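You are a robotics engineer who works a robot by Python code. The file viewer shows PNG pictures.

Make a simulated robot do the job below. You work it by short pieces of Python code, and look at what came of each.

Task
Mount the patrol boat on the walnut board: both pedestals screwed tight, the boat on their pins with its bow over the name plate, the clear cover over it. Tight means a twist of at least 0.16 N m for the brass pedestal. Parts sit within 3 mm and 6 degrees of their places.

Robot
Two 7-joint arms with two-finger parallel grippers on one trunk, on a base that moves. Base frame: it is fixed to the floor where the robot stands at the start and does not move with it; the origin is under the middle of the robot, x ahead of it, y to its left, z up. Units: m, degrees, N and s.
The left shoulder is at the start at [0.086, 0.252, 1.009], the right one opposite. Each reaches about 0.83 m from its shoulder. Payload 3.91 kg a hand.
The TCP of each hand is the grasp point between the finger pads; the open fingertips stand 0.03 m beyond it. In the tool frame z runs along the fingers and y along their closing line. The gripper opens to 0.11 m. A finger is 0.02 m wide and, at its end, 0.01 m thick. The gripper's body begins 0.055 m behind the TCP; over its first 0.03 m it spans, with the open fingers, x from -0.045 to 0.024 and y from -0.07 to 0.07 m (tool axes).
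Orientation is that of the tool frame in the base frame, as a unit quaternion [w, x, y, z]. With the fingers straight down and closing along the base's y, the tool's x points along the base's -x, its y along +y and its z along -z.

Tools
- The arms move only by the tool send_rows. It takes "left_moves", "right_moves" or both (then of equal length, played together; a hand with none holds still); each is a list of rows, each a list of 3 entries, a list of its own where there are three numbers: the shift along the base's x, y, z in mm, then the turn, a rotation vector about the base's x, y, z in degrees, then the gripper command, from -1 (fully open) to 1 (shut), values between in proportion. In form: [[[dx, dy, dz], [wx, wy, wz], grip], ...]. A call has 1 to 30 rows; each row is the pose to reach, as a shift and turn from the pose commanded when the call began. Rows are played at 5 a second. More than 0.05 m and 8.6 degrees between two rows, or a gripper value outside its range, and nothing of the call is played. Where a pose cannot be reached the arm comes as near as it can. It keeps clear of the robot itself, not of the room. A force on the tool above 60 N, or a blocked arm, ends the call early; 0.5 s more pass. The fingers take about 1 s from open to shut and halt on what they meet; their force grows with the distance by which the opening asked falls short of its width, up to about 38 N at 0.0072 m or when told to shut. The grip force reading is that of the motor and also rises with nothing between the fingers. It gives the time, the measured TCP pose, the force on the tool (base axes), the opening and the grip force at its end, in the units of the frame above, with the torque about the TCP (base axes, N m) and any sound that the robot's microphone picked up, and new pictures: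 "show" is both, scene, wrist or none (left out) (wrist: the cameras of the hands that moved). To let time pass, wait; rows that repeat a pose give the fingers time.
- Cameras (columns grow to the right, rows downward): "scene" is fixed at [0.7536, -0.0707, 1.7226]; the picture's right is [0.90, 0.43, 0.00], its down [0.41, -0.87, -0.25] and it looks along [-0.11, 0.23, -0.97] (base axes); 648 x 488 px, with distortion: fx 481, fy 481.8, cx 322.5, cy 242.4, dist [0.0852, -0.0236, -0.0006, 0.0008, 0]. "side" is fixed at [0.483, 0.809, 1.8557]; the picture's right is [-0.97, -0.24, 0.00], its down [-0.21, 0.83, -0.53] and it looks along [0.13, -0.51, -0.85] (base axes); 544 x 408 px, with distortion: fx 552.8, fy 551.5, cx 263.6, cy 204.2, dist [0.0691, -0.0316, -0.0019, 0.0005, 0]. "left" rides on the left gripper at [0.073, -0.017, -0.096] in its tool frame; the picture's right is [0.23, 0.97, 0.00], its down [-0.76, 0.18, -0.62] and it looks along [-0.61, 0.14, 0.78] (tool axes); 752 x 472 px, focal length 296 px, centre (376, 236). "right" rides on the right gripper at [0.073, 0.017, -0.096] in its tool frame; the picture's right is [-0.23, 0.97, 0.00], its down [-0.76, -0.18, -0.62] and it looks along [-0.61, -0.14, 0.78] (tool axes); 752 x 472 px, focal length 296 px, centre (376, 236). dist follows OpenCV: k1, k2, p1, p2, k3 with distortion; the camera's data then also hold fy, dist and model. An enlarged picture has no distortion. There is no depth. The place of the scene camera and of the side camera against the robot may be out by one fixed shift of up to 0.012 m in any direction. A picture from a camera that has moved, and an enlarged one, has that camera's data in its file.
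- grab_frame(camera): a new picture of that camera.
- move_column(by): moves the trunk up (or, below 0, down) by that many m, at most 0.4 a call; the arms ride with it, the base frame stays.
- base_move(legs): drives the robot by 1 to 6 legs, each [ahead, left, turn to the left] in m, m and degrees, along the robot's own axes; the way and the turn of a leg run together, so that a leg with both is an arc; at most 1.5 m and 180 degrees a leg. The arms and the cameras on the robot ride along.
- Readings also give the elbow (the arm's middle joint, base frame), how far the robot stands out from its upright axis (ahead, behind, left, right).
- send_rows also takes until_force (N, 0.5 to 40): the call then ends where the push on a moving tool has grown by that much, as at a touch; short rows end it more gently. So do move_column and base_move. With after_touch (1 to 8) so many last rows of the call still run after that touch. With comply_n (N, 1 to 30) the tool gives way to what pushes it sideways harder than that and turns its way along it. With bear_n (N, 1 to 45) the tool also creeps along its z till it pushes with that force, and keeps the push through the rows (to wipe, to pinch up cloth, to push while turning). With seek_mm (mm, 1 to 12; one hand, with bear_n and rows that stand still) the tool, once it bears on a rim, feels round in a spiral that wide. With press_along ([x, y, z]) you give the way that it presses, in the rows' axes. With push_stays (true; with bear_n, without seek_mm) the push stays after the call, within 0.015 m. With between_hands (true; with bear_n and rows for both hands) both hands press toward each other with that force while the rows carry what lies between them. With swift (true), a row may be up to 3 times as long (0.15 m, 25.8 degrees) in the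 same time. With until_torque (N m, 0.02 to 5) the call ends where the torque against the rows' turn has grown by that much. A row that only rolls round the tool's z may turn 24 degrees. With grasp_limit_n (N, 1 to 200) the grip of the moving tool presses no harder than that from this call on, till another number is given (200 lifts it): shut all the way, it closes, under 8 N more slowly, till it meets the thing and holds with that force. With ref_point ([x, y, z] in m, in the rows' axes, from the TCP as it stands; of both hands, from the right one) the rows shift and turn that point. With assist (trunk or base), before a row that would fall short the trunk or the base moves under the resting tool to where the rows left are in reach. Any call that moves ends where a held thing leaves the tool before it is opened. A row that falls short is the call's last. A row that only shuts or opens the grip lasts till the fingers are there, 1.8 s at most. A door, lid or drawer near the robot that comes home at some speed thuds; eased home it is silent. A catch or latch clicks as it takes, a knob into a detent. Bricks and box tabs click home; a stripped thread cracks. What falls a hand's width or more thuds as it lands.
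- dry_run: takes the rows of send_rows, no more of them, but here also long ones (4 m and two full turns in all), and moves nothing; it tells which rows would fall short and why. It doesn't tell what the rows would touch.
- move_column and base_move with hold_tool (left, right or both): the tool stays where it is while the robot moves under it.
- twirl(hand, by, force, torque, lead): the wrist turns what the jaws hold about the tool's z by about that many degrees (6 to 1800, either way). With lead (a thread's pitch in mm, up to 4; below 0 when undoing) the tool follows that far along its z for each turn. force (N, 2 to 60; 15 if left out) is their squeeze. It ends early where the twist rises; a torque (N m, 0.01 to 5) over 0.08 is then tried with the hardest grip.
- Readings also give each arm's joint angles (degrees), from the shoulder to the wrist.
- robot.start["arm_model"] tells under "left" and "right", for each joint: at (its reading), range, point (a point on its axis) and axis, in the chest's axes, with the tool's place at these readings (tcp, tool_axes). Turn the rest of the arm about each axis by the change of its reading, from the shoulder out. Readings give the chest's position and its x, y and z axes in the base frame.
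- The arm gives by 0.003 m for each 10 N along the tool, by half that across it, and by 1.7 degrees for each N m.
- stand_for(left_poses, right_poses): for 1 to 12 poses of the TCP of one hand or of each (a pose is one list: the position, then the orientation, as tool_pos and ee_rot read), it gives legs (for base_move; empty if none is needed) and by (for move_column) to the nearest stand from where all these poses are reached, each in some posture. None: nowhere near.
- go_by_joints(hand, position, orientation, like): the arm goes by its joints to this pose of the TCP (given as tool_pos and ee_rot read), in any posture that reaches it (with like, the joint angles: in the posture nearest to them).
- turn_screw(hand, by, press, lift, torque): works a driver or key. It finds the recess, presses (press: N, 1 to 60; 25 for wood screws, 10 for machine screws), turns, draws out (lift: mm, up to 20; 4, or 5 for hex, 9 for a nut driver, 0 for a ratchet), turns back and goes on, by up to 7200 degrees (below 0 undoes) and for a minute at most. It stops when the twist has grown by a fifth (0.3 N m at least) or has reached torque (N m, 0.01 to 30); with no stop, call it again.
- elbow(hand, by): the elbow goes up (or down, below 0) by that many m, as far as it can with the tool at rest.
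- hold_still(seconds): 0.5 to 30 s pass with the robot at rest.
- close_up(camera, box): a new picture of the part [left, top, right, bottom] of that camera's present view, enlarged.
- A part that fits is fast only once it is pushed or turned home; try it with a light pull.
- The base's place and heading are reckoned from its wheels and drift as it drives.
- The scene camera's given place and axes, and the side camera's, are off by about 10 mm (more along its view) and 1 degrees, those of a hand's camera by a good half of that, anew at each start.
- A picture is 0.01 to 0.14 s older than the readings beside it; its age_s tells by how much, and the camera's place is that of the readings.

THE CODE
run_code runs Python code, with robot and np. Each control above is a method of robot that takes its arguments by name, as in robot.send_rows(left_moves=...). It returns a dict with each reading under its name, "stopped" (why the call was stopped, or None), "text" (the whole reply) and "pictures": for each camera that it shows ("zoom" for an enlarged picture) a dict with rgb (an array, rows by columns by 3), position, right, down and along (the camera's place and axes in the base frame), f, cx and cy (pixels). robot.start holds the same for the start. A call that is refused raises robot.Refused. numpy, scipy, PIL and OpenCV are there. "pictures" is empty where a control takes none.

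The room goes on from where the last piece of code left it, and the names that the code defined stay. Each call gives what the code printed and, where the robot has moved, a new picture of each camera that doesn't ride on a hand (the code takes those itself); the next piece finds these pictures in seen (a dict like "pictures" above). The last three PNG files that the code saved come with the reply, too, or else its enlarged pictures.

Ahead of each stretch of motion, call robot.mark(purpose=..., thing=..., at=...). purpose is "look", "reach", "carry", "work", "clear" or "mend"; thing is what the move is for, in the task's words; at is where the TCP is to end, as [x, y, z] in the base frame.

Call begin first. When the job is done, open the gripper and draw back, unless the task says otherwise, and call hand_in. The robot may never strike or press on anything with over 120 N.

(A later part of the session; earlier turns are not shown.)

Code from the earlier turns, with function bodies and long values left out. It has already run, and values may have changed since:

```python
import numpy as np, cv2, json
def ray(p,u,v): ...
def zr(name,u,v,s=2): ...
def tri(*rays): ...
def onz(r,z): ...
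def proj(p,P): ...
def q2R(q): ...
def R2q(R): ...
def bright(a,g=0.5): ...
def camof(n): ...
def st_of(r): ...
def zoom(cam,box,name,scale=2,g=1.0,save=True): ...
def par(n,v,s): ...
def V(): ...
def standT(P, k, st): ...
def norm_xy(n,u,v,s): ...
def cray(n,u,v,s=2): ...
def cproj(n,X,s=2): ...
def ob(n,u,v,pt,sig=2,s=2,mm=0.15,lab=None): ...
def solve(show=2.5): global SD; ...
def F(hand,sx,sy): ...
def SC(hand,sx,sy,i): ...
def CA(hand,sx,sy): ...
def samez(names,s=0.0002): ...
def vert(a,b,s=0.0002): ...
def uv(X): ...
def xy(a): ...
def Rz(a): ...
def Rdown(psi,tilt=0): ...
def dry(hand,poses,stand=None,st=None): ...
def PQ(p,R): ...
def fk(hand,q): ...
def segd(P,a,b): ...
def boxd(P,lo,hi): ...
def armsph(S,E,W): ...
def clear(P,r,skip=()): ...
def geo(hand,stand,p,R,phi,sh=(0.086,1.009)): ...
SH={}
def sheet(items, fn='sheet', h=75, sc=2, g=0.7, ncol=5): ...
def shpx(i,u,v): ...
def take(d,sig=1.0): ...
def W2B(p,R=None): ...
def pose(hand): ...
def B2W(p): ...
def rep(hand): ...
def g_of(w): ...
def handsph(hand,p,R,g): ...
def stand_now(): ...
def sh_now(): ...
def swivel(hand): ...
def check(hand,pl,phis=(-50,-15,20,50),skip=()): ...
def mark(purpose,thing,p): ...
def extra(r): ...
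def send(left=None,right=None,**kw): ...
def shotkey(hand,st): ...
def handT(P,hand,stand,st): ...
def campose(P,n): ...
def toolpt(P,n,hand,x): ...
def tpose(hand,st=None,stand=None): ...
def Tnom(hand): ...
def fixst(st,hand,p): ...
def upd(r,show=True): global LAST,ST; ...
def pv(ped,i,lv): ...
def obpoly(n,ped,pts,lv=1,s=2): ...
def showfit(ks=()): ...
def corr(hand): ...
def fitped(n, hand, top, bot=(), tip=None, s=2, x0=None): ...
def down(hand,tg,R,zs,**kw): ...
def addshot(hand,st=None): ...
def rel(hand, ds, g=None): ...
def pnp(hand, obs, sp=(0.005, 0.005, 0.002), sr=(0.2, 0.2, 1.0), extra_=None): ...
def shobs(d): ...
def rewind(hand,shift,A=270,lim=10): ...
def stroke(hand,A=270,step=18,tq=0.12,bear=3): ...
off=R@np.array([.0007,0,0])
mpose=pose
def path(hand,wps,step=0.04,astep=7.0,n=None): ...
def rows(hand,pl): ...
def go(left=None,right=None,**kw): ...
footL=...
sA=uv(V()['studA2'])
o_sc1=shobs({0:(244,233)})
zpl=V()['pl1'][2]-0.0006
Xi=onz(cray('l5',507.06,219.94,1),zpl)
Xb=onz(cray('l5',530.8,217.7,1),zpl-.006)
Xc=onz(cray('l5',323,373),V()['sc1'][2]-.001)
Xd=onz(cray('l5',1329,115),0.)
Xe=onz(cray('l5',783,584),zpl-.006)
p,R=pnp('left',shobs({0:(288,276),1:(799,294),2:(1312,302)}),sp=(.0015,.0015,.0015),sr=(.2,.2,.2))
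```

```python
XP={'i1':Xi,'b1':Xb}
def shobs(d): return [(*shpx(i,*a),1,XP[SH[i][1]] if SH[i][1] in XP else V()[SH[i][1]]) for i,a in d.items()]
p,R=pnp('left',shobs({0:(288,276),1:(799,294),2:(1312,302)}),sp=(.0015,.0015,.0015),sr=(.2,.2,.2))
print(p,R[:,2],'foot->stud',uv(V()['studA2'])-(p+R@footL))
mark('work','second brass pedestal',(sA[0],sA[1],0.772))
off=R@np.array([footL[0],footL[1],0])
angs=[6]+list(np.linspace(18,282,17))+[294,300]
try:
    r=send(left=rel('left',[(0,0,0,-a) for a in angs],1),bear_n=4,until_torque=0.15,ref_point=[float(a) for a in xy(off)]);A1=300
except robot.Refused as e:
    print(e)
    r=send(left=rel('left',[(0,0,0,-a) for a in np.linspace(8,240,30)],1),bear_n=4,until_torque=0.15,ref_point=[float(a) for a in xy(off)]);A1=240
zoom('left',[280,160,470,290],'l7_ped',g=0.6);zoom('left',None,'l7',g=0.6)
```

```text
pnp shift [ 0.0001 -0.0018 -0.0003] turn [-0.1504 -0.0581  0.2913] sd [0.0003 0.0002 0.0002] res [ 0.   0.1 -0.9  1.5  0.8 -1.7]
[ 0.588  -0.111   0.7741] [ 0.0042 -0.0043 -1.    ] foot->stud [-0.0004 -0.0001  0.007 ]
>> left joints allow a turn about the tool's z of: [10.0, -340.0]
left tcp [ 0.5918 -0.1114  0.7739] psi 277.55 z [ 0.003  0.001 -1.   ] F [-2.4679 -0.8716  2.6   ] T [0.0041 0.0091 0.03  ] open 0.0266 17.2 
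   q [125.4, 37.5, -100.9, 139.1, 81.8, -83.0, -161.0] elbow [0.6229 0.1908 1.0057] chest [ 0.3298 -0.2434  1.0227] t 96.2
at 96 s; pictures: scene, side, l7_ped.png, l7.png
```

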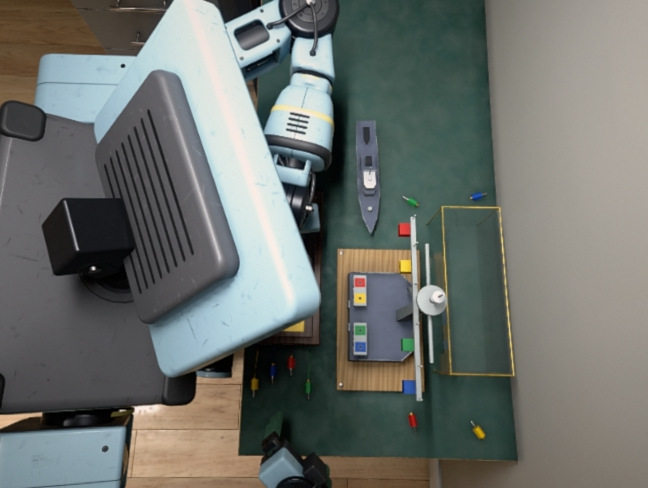

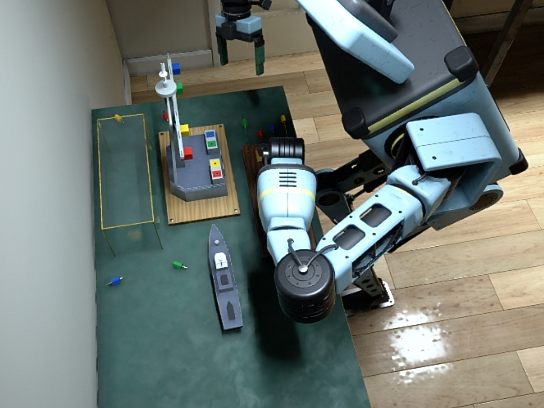

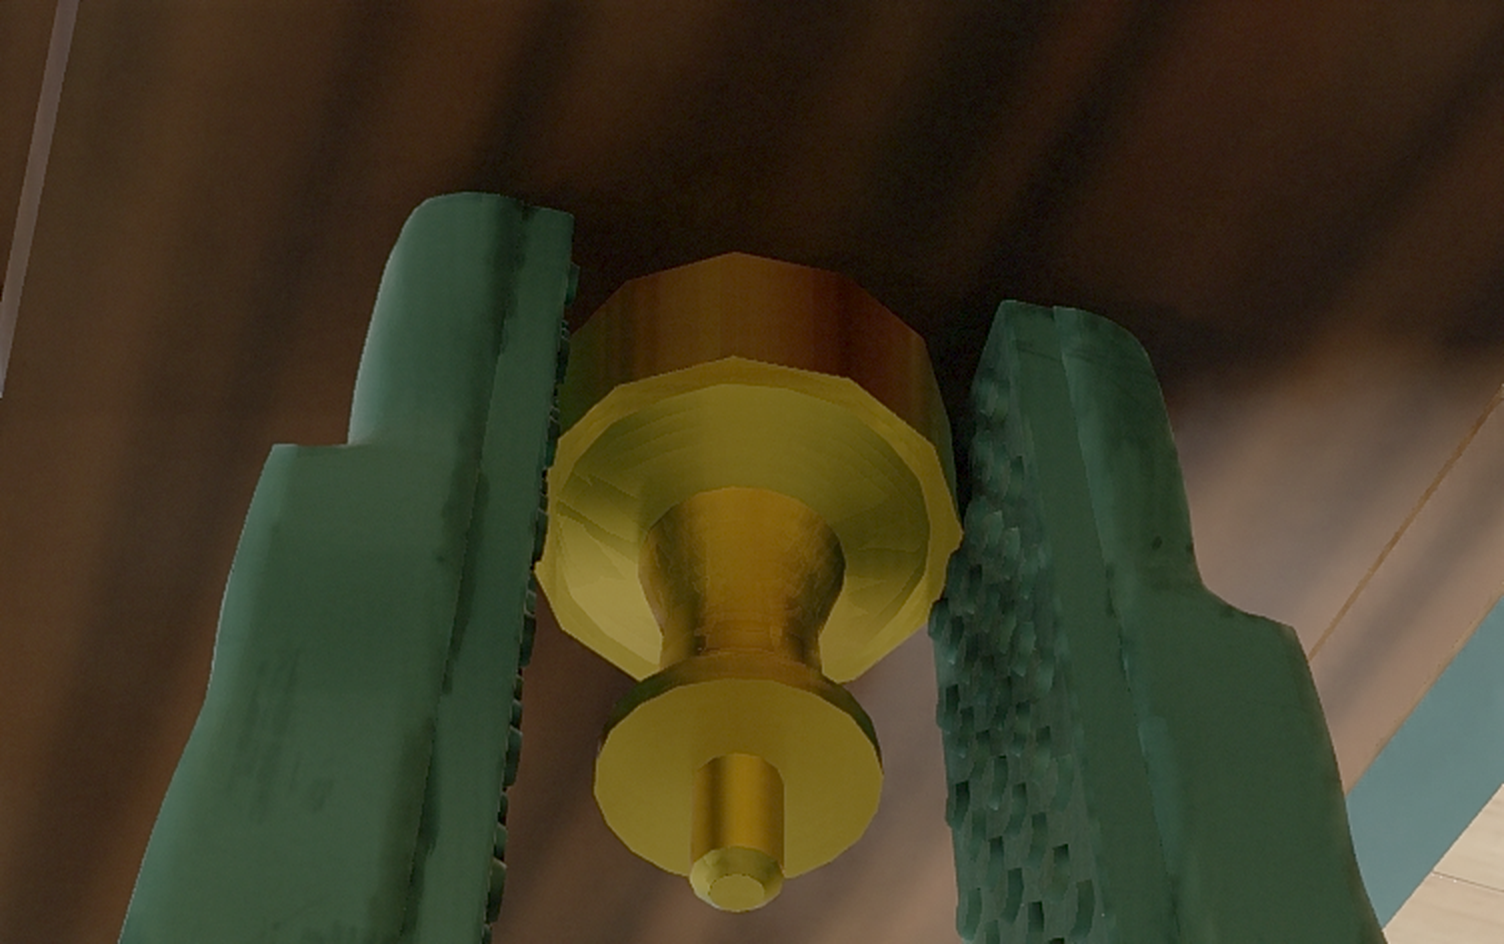

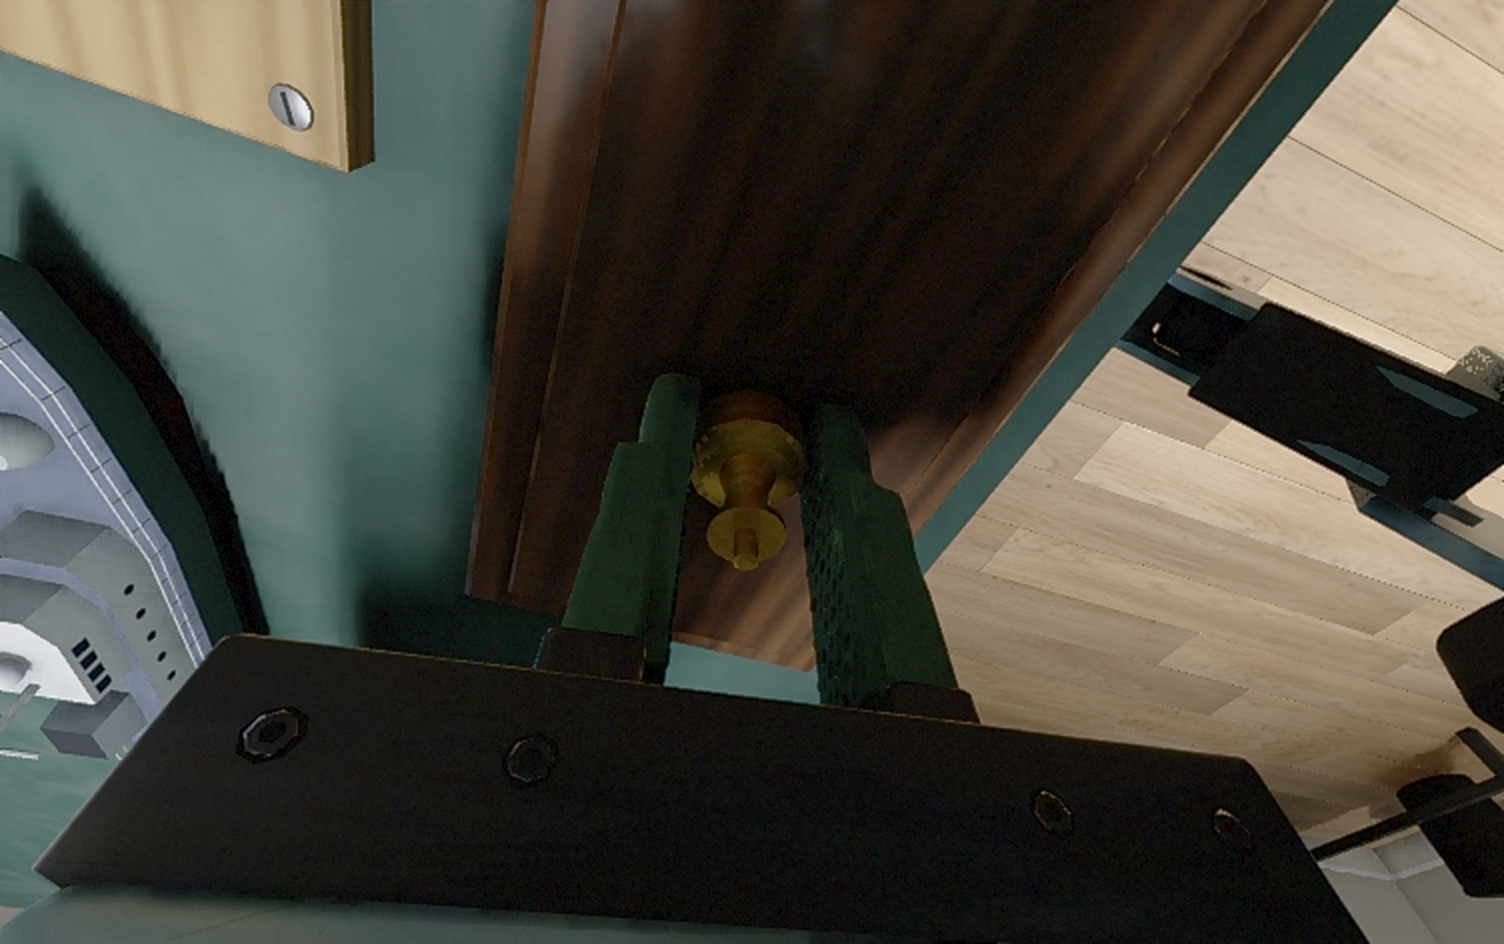

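```python
R=mpose('left')[1];off=R@np.array([footL[0],footL[1],0])
rewind('left',(off[0]-.0003,off[1]-.0001,.0026),A=300)
zoom('left',[280,160,470,290],'l8_ped',g=0.6)
sheet([('left','sc1'),('left',('i1',Xi)),('left',('b1',Xb))],h=130,ncol=4)
```

```text
>> left joints allow a turn about the tool's z of: [310.0, -40.0]
left tcp [ 0.5914 -0.1071  0.7746] psi 218.08 z [ 0.0058  0.0003 -1.    ] F [ 1.0256  0.0907 -0.3   ] T [-0.0142  0.0173 -0.02  ] open 0.0268 11.4 
   q [110.6, 39.3, -86.0, 139.9, 78.4, -95.2, 137.1] elbow [0.6104 0.2002 0.9425] chest [ 0.3302 -0.2433  1.0227] t 101.5
at 102 s; pictures: scene, side, l8_ped.png, sheet.png
```

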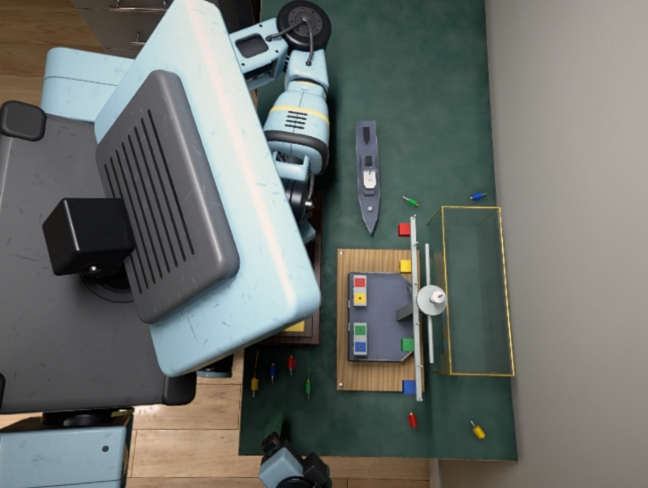

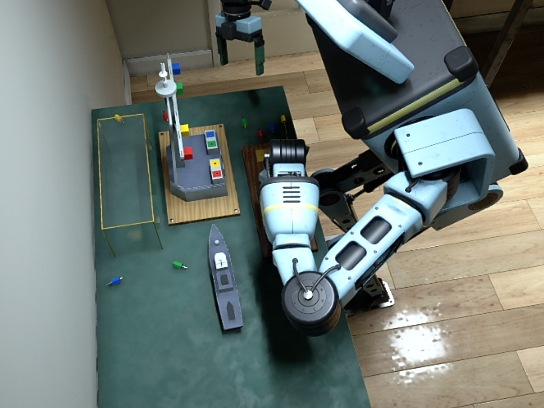

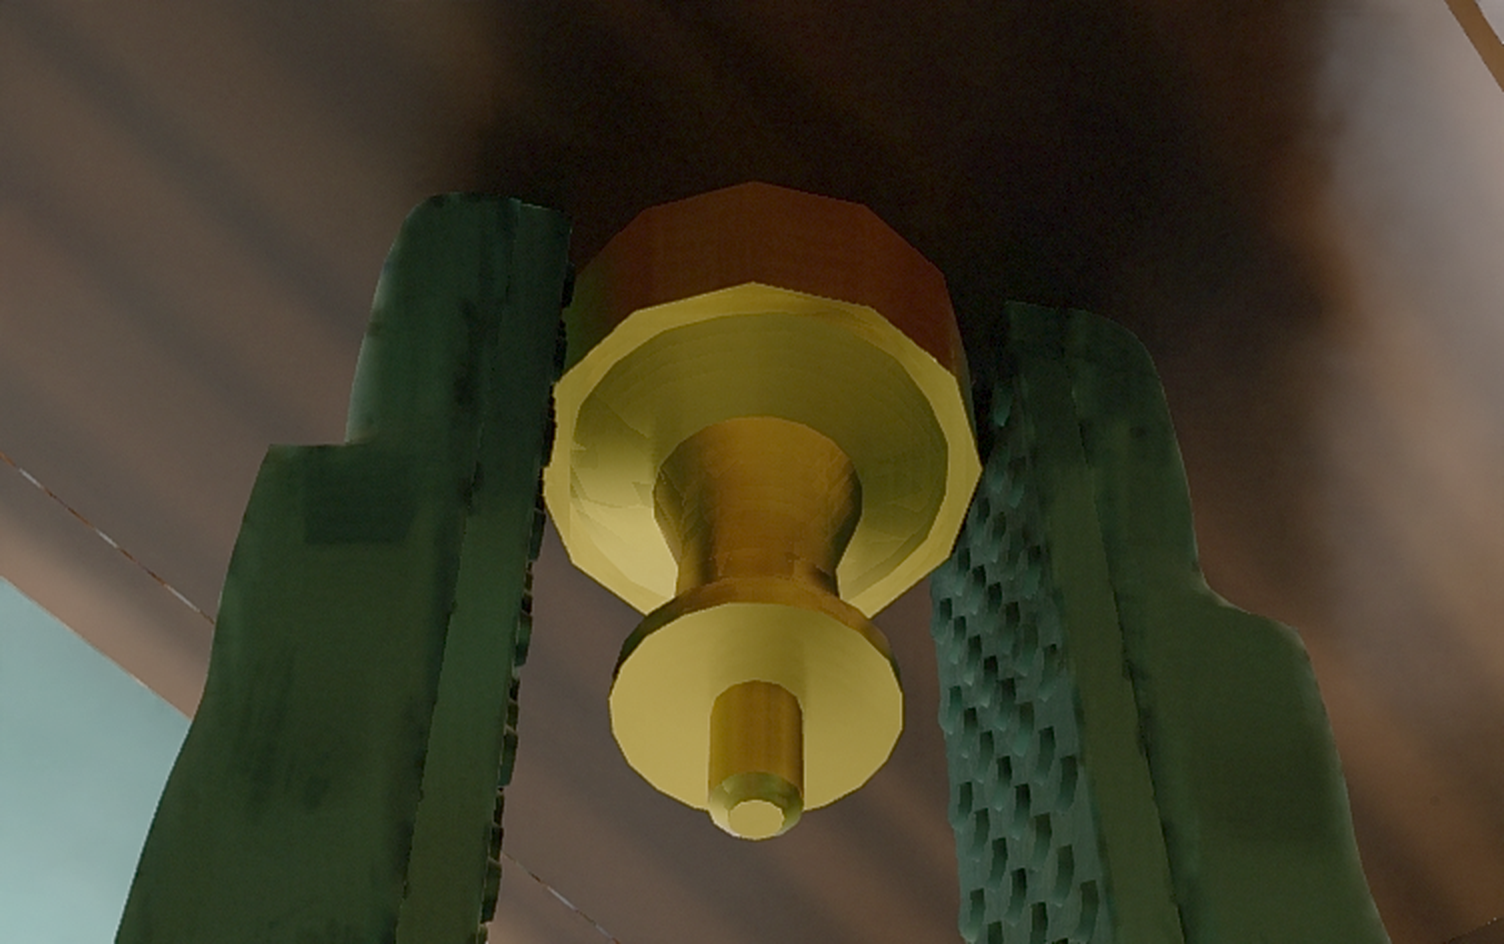

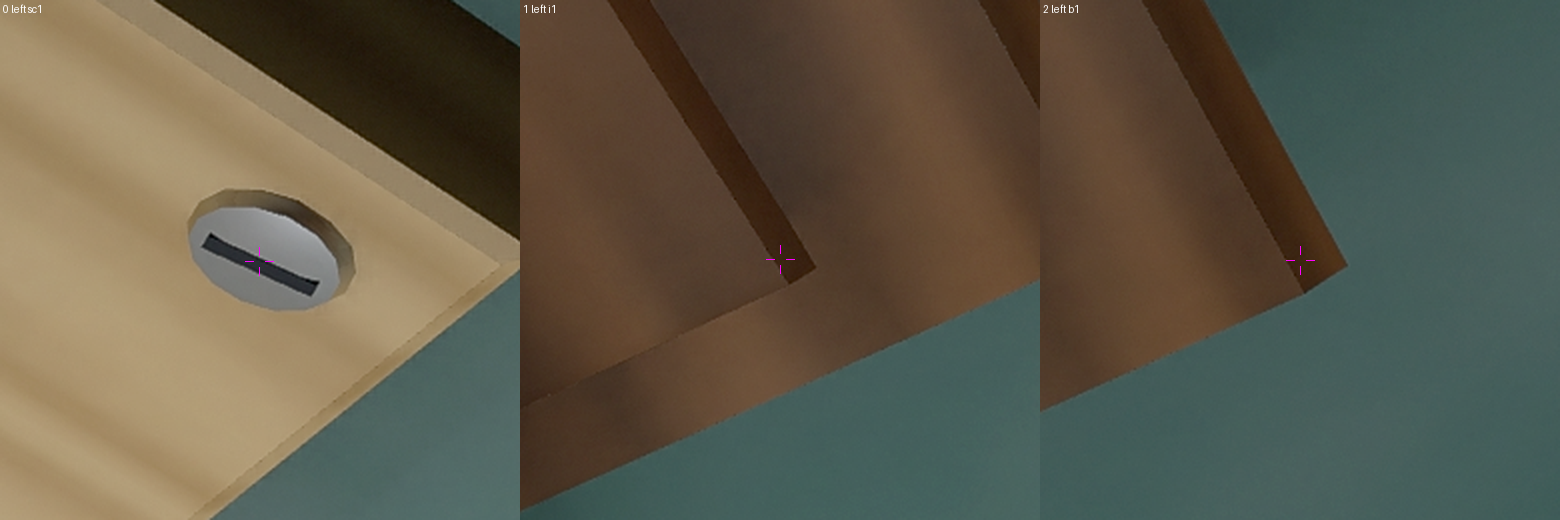

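```python
footL=fitped('l8_ped','left',[(753,282),(871,307),(955,378),(983,468),(948,557),(573,564),(556,386),(634,311)],[(753,180),(863,204),(943,271),(641,209)],(756,818))
p,R=pnp('left',shobs({0:(264,259),1:(790,284),2:(1304,293)}),sp=(.0015,.0015,.0015),sr=(.2,.2,.2))
print(p,R[:,2],'foot->stud',uv(V()['studA2'])-(p+R@footL))
r=stroke('left',A=300)
if not r['stopped']:
    rewind('left',(0,0,.0014),A=300)
    zoom('left',[280,160,470,290],'l9_ped',g=0.6)
    sheet([('left','sc1'),('left',('i1',Xi)),('left',('b1',Xb))],h=130,ncol=4)
    r=stroke('left',A=300,step=15)
```

```text
disc [ 0.     -0.0001 -0.0027] axis [ 0.0085 -0.0001  1.    ] ang 15.698455669651565 foot [ 0.0003 -0.0001  0.0309] rms px 0.4532674682215477
pnp shift [ 0.0002 -0.0007 -0.0004] turn [-0.1477 -0.0893  0.4095] sd [0.0003 0.0002 0.0002] res [ 0.1  0.2 -1.1  1.3  1.  -1.5]
[ 0.5915 -0.1078  0.7742] [ 0.0074 -0.0022 -1.    ] foot->stud [-0.0002 -0.0003  0.0076]
>> left joints allow a turn about the tool's z of: [10.0, -340.0]
left tcp [ 0.5907 -0.108   0.7727] psi 277.75 z [ 0.0021  0.006  -1.    ] F [-0.4361  0.7415  2.8   ] T [-0.0142  0.0173  0.04  ] open 0.0268 10.9 
   q [119.9, 39.0, -95.4, 139.6, 80.6, -87.8, -161.9] elbow [0.6158 0.2002 0.9806] chest [ 0.33   -0.2433  1.0227] t 105.9
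>> left joints allow a turn about the tool's z of: [310.0, -40.0]
left tcp [ 0.5916 -0.1067  0.775 ] psi 217.75 z [-0.0002  0.0003 -1.    ] F [-1.0049  0.4474  0.    ] T [0.0132 0.0051 0.06  ] open 0.0269 7.6 
   q [102.7, 38.4, -77.9, 139.6, 76.7, -101.8, 135.0] elbow [0.6022 0.1964 0.9129] chest [ 0.3303 -0.2433  1.0224] t 111.0
>> left joints allow a turn about the tool's z of: [10.0, -340.0]
left tcp [ 0.5913 -0.1074  0.7743] psi 277.76 z [ 0.0045  0.0039 -1.    ] F [ 0.162  -0.6195  0.9   ] T [ 0.0091 -0.0041  0.01  ] open 0.0269 7.9 
   q [115.6, 39.2, -91.1, 139.8, 79.5, -91.4, -162.4] elbow [0.6159 0.2009 0.9647] chest [ 0.3303 -0.2434  1.0223] t 115.8
at 116 s; pictures: scene, side, l9_ped.png, sheet.png
```

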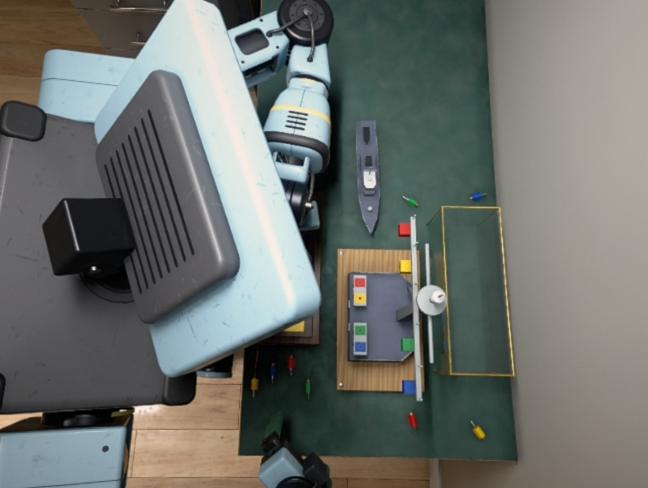

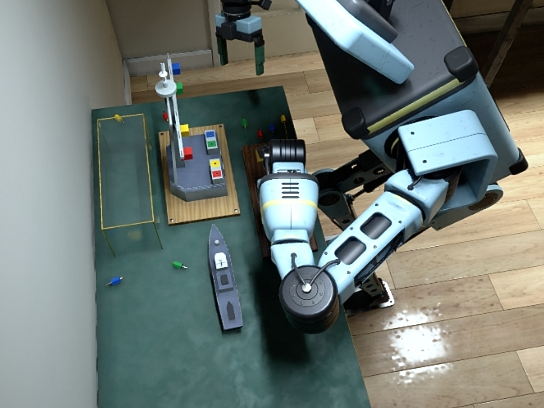

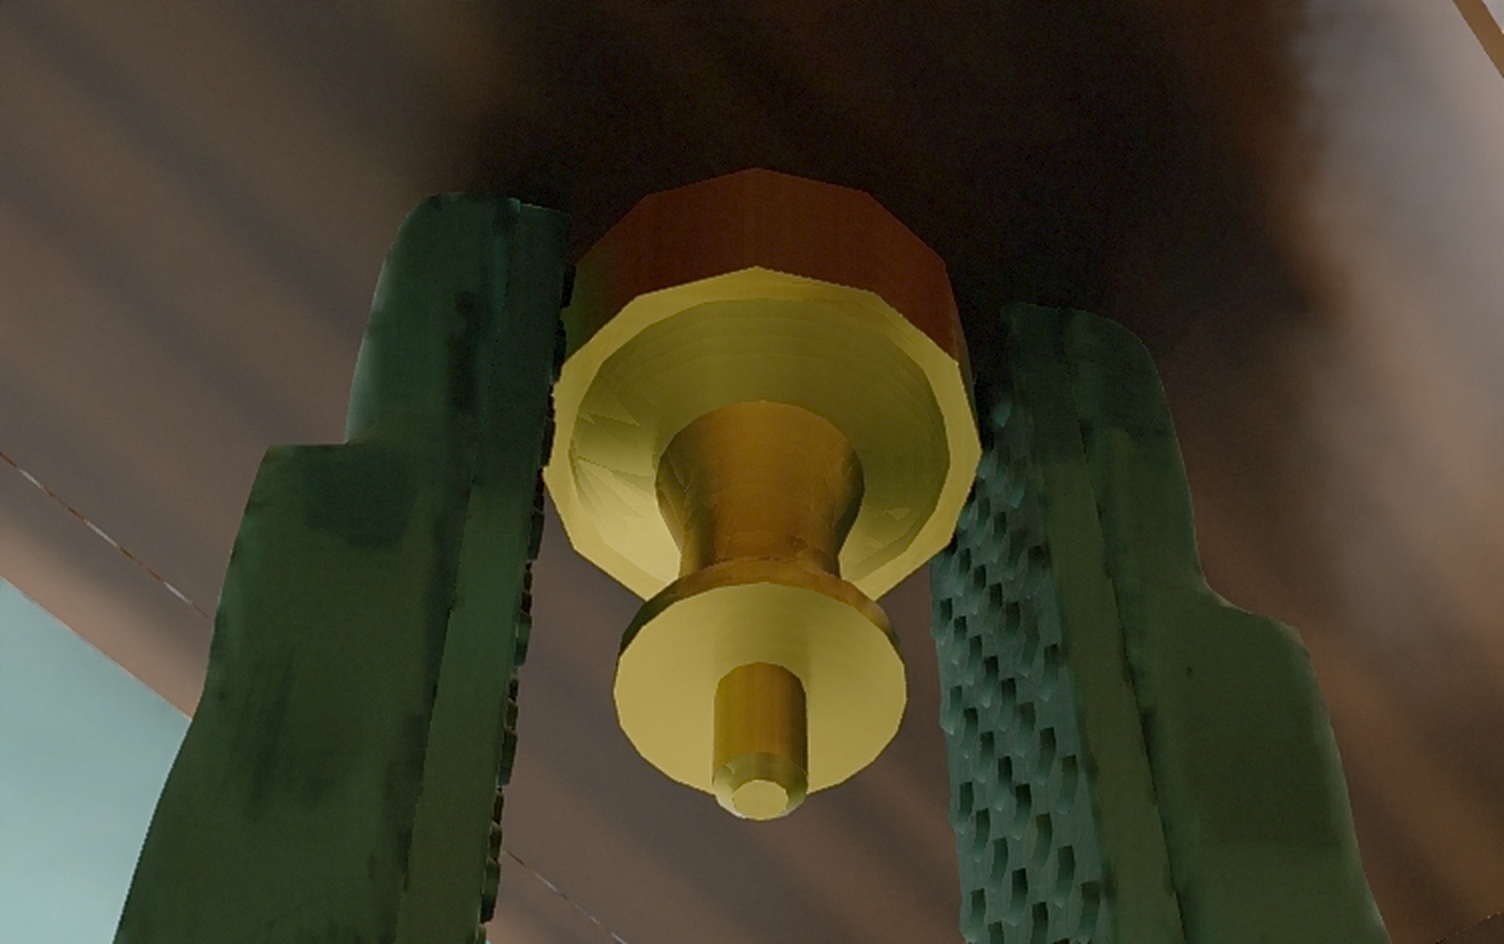

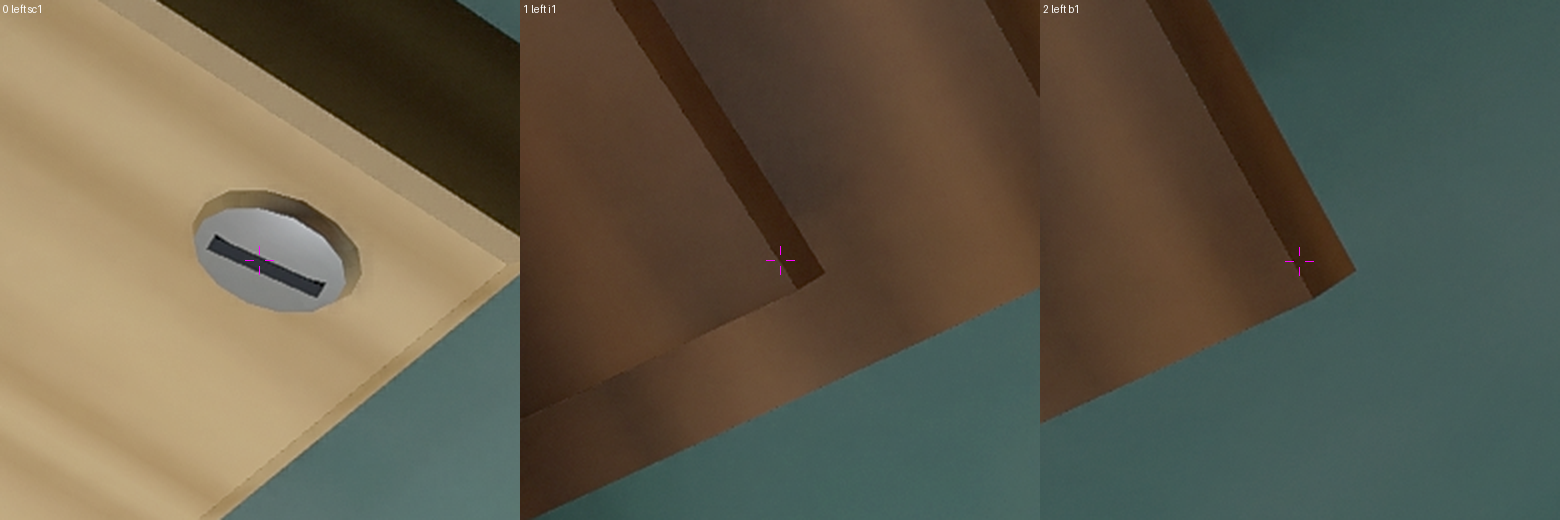

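```python
footL=fitped('l9_ped','left',[(757,266),(874,292),(957,363),(984,453),(949,541),(574,548),(559,370),(638,296)],[(757,167),(866,191),(945,258),(645,195)],(760,798))
p,R=pnp('left',shobs({0:(270,261),1:(799,289),2:(1313,298)}),sp=(.0015,.0015,.0015),sr=(.2,.2,.2))
print(p,R[:,2],'foot->stud before stroke 3',uv(V()['studA2'])-(p+R@footL))
rewind('left',(0,0,.0008),A=300)
zoom('left',[280,160,470,290],'l10_ped',g=0.6)
sheet([('left','sc1'),('left',('i1',Xi)),('left',('b1',Xb))],h=130,ncol=4)
r=send(left=rel('left',[(0,0,0,-a) for a in np.r_[np.linspace(6,294,29),300]],1),bear_n=3,until_torque=0.1)
```

```text
disc [ 0.0004  0.     -0.0016] axis [ 0.0087 -0.0021  1.    ] ang 16.02781465121714 foot [ 0.0007 -0.0001  0.0321] rms px 0.42759284427993
pnp shift [ 0.0004 -0.0009 -0.0006] turn [-0.1641 -0.1095  0.4104] sd [0.0003 0.0002 0.0002] res [ 0.1  0.2 -1.   1.2  0.9 -1.5]
[ 0.592  -0.1076  0.7744] [ 0.0017 -0.0026 -1.    ] foot->stud before stroke 3 [-0.0001 -0.0002  0.0085]
>> left joints allow a turn about the tool's z of: [310.0, -40.0]
left tcp [ 0.5912 -0.107   0.7731] psi 218.09 z [ 0.0036 -0.0027 -1.    ] F [-0.3754  0.3861 -0.4   ] T [0.0447 0.002  0.01  ] open 0.0265 10.6 
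   q [102.8, 38.7, -78.4, 139.7, 76.3, -101.1, 135.3] elbow [0.6018 0.1984 0.9114] chest [ 0.3302 -0.2433  1.0227] t 120.8
>> left joints allow a turn about the tool's z of: [10.0, -340.0]
left tcp [ 0.5925 -0.107   0.7718] psi 277.67 z [ 0.0053  0.0031 -1.    ] F [-0.6989  2.6099  3.7   ] T [-0.001   0.0223  0.02  ] open 0.0265 10.9 
   q [115.8, 39.3, -91.7, 139.6, 79.3, -90.8, -162.7] elbow [0.612  0.1985 0.9651] chest [ 0.33   -0.2431  1.0228] t 127.2
at 127 s; pictures: scene, side, l10_ped.png, sheet.png
```

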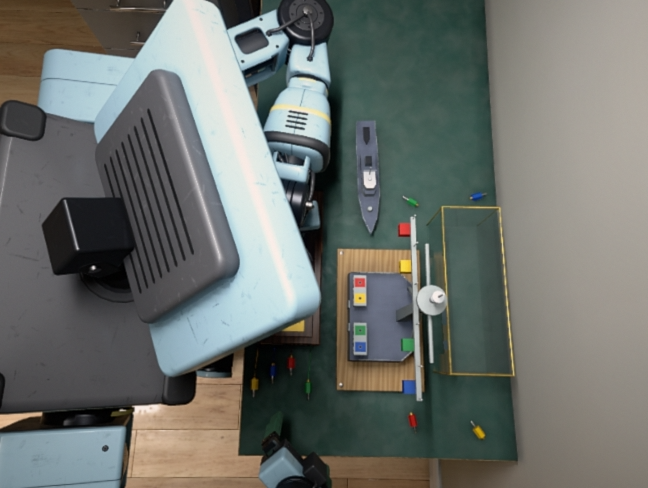

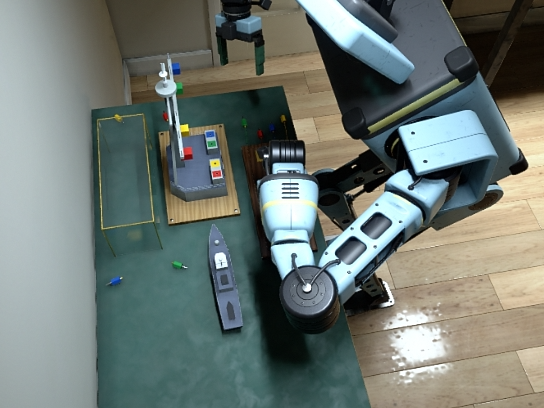

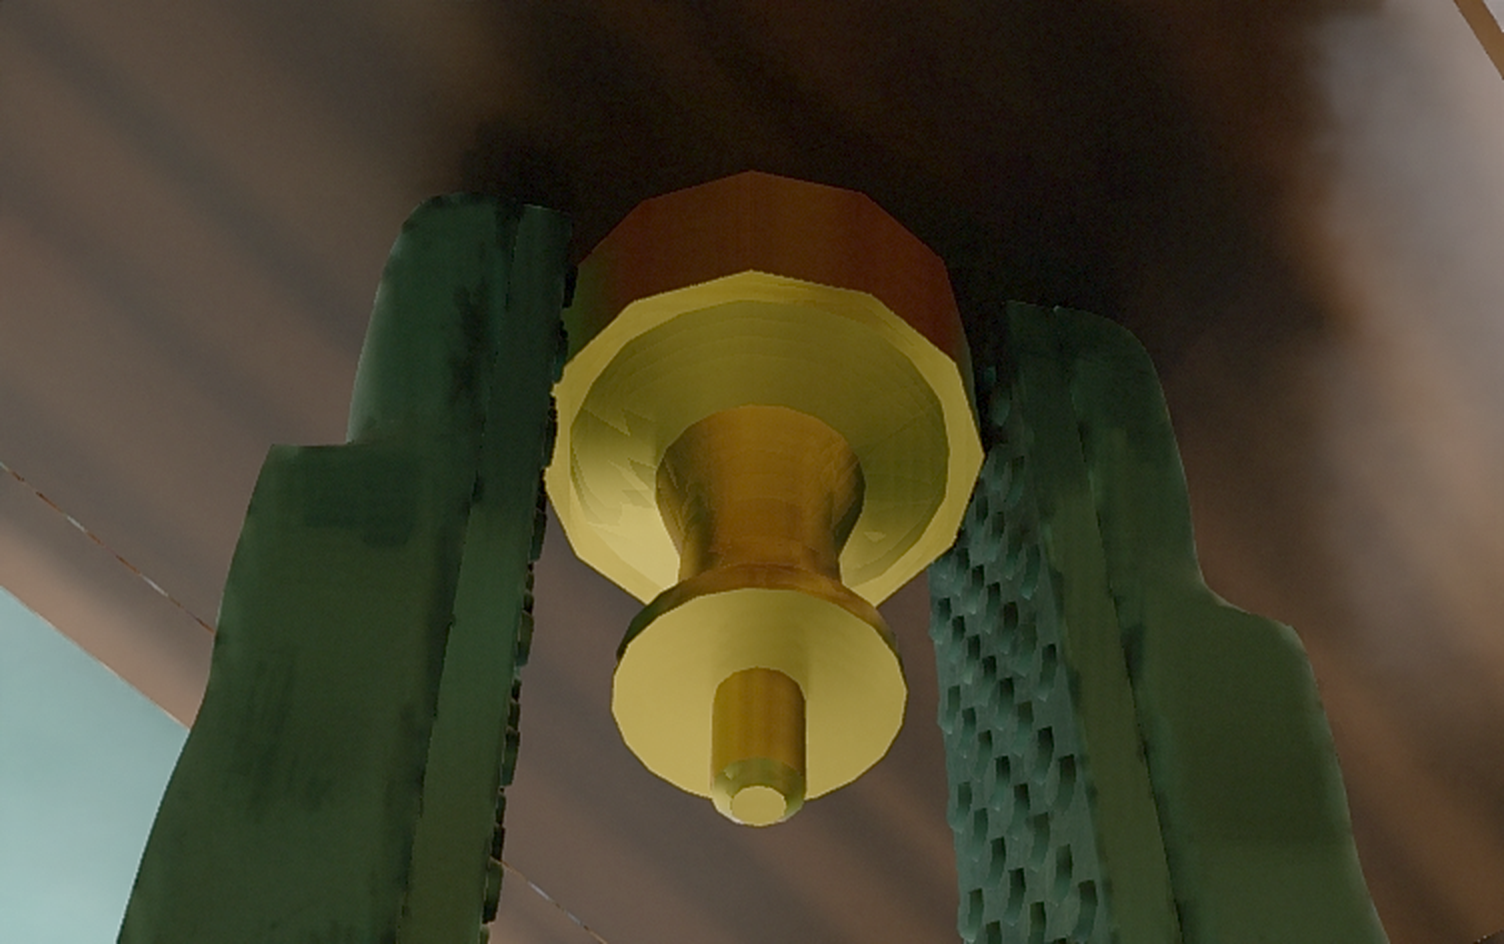

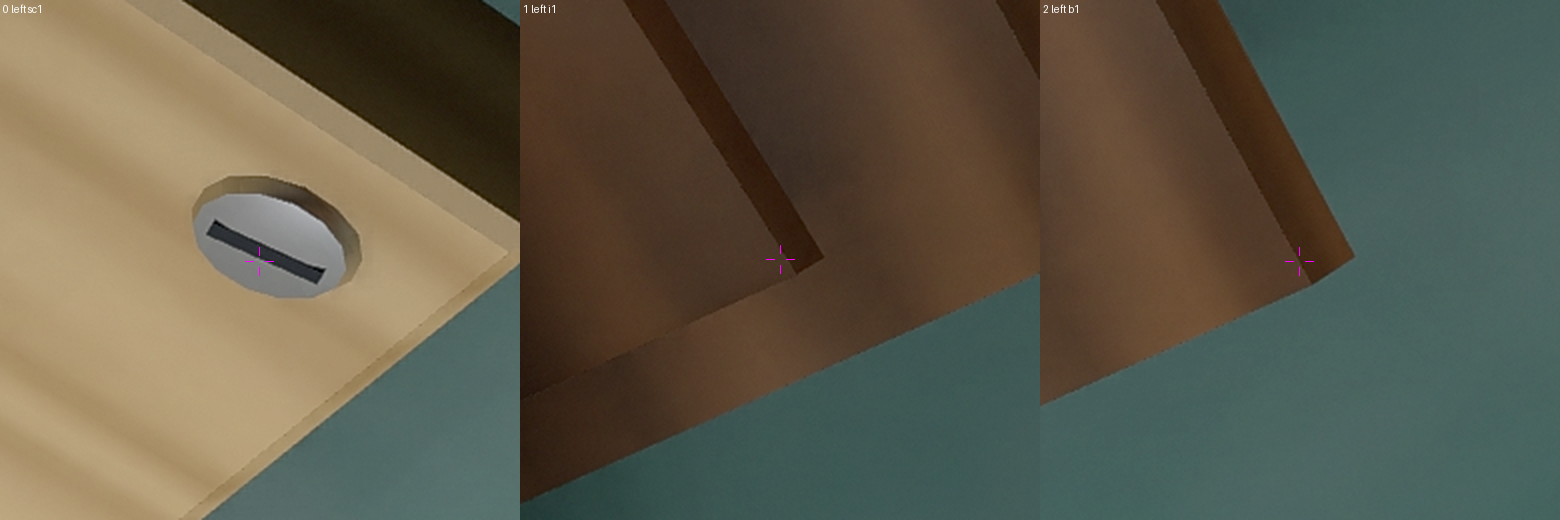

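```python
rewind('left',(0,0,.0013),A=300)
angs=np.cumsum([6]+[10]*16+[7]*13)
r=send(left=rel('left',[(0,0,0,-a) for a in angs],1),bear_n=3,until_torque=0.1)
zoom('left',[280,160,470,290],'l11_ped',g=0.6);zoom('left',None,'l11',g=0.6)
```

```text
>> left joints allow a turn about the tool's z of: [310.0, -40.0]
left tcp [ 0.5933 -0.1073  0.7732] psi 218.18 z [ 0.006   0.0001 -1.    ] F [0.5995 0.6088 0.6   ] T [-0.0233  0.0213  0.02  ] open 0.0268 8.1 
   q [102.8, 38.5, -78.5, 139.7, 76.2, -101.4, 135.4] elbow [0.6023 0.1953 0.9089] chest [ 0.3303 -0.2433  1.0223] t 132.4
>> left joints allow a turn about the tool's z of: [90.0, -260.0]
>> stopped in row 27 (left hand): the torque grew by the amount asked; the commanded pose is now the measured one
STOPPED stopped in row 27 (left hand): the torque grew by the amount asked; the commanded pose is now the measured one
left tcp [ 0.5925 -0.1069  0.7721] psi 356.78 z [-0.0052  0.0008 -1.    ] F [0.3354 0.5075 0.3   ] T [-0.0609  0.0599 -0.09  ] open 0.0268 8.2 
   q [112.4, 39.4, -88.1, 139.2, 79.2, -93.4, -84.6] elbow [0.6109 0.1976 0.9504] chest [ 0.3303 -0.2433  1.0223] t 138.2
at 138 s; pictures: scene, side, l11_ped.png, l11.png
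```

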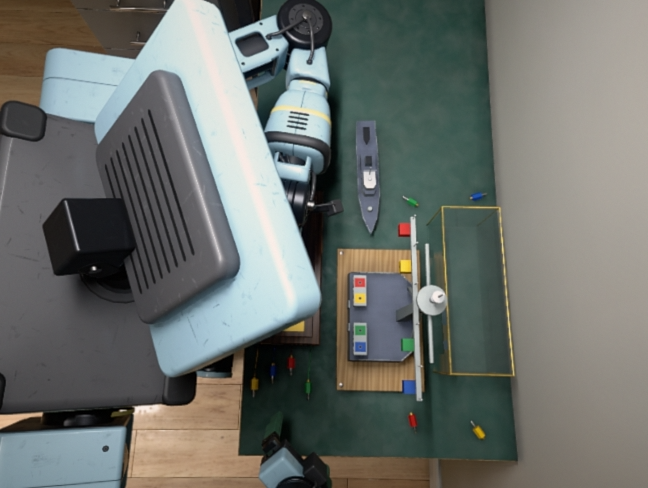

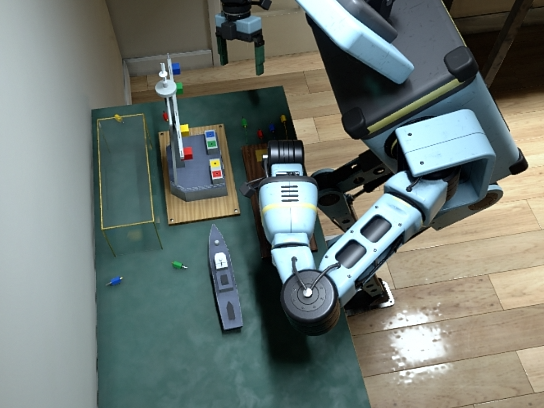

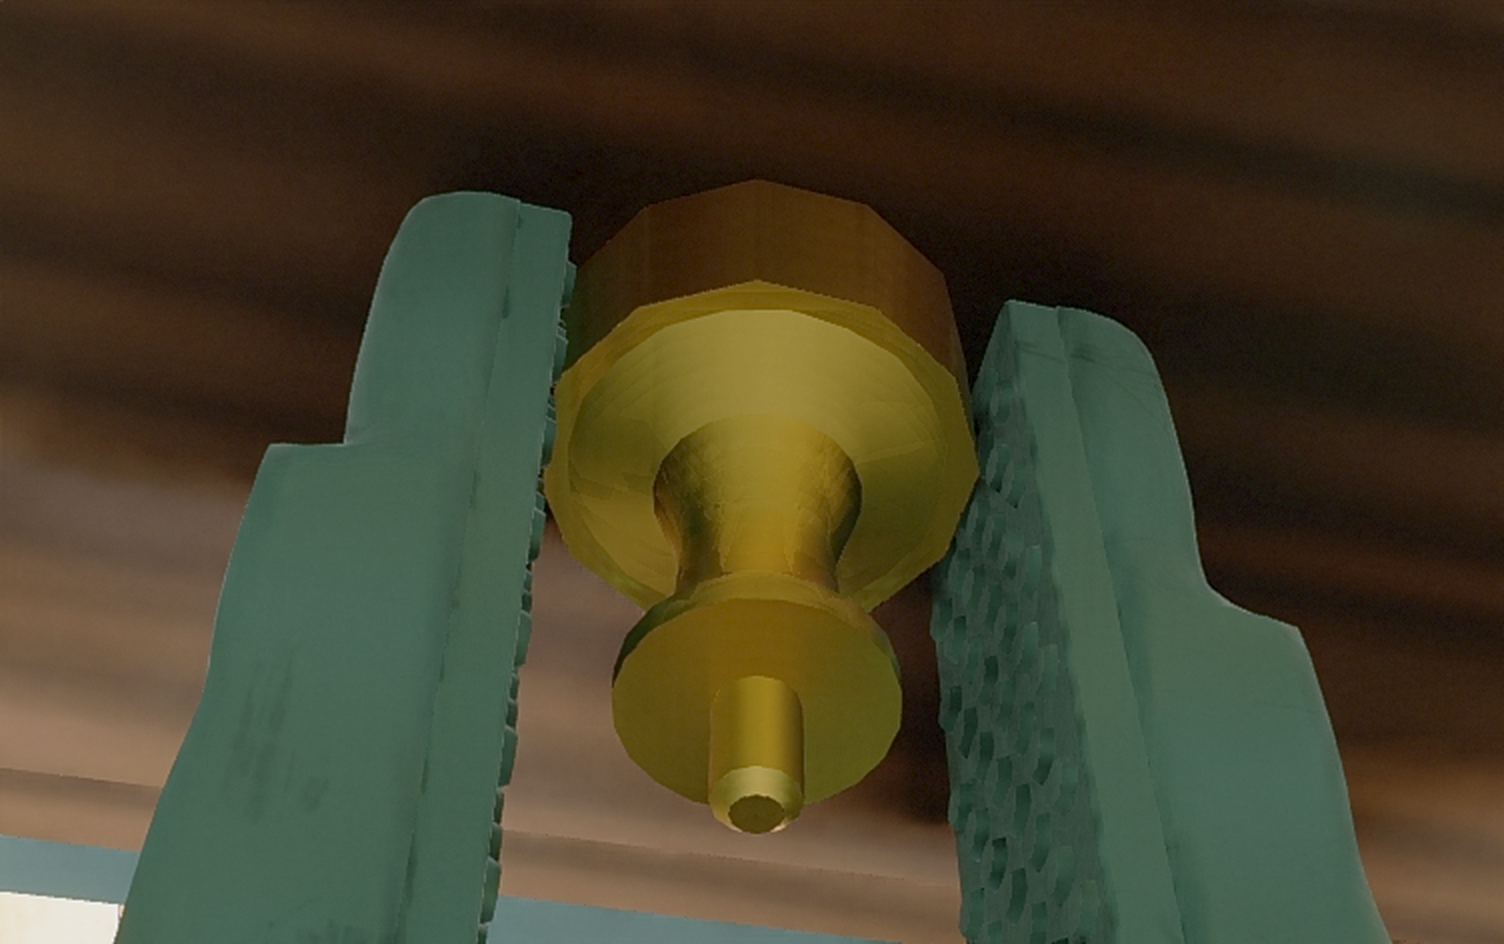

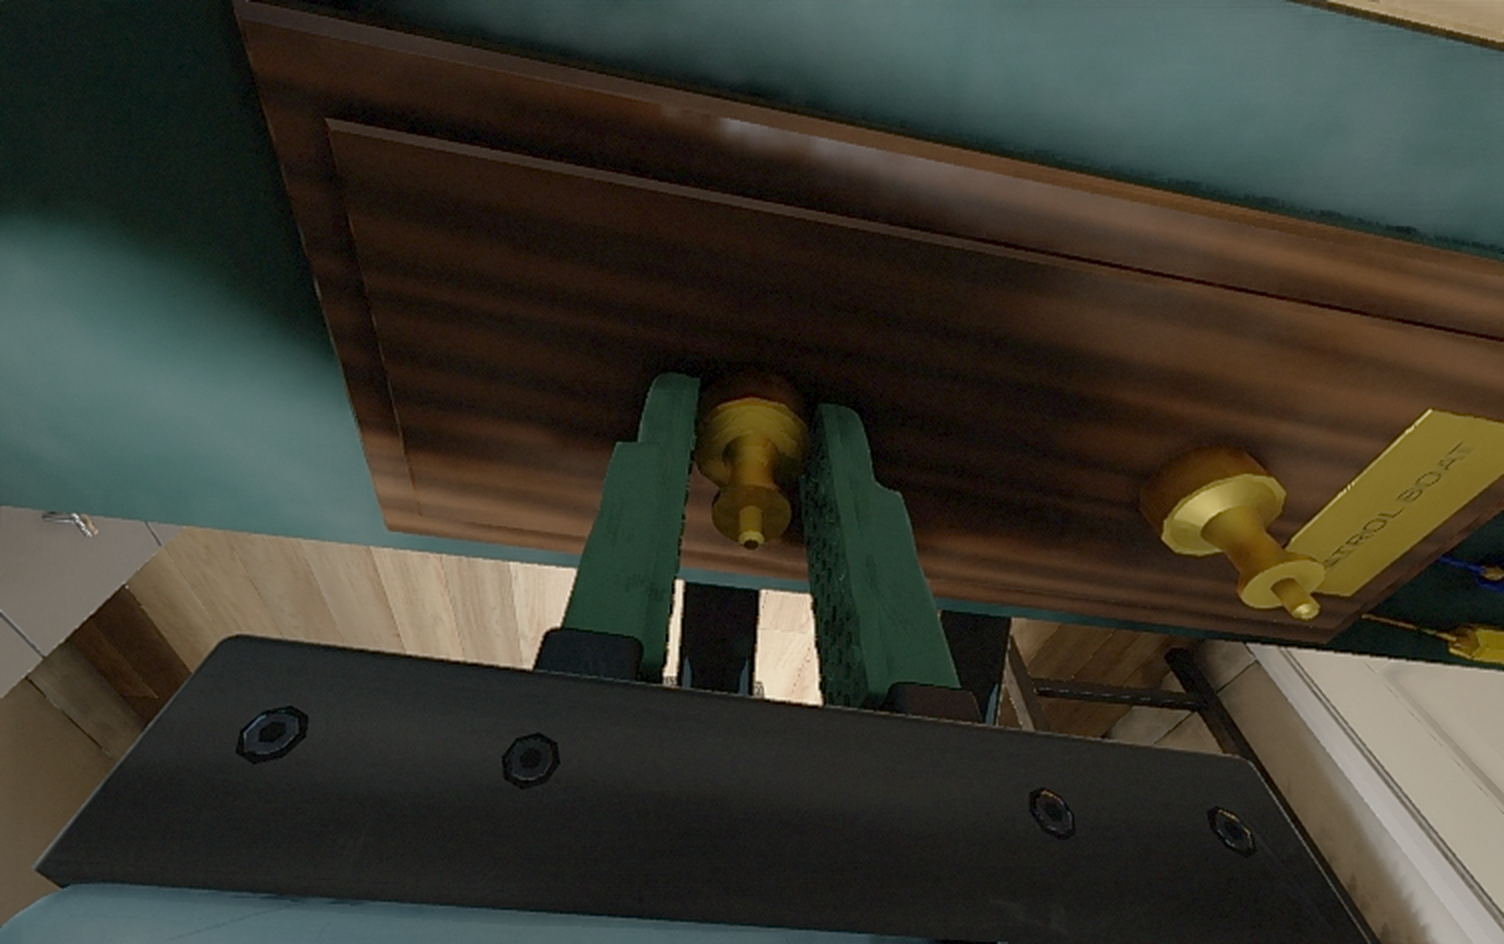

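```python
r=send(left=rel('left',[(0,0,0,-a) for a in(0,1.5,3,4.5,6,7.5,9,10,11)],1),bear_n=6,until_torque=0.42,grasp_limit_n=22)
zoom('left',[280,160,470,290],'l12_ped',g=0.6);zoom('left',[560,190,752,335],'l12_b',g=0.6);zoom('left',[90,0,330,280],'l12_c',g=0.5)
```

```text
>> left joints allow a turn about the tool's z of: [80.0, -270.0]
left tcp [ 0.5924 -0.1081  0.7724] psi 346.80 z [-0.0013  0.0013 -1.    ] F [-0.0807  0.8022  5.2   ] T [0.0041 0.0091 0.28  ] open 0.0265 22.4 
   q [112.8, 39.5, -88.5, 139.3, 79.0, -93.1, -94.4] elbow [0.6109 0.201  0.9528] chest [ 0.33   -0.2433  1.0224] t 141.1
at 141 s; pictures: scene, side, l12_ped.png, l12_b.png, l12_c.png
```

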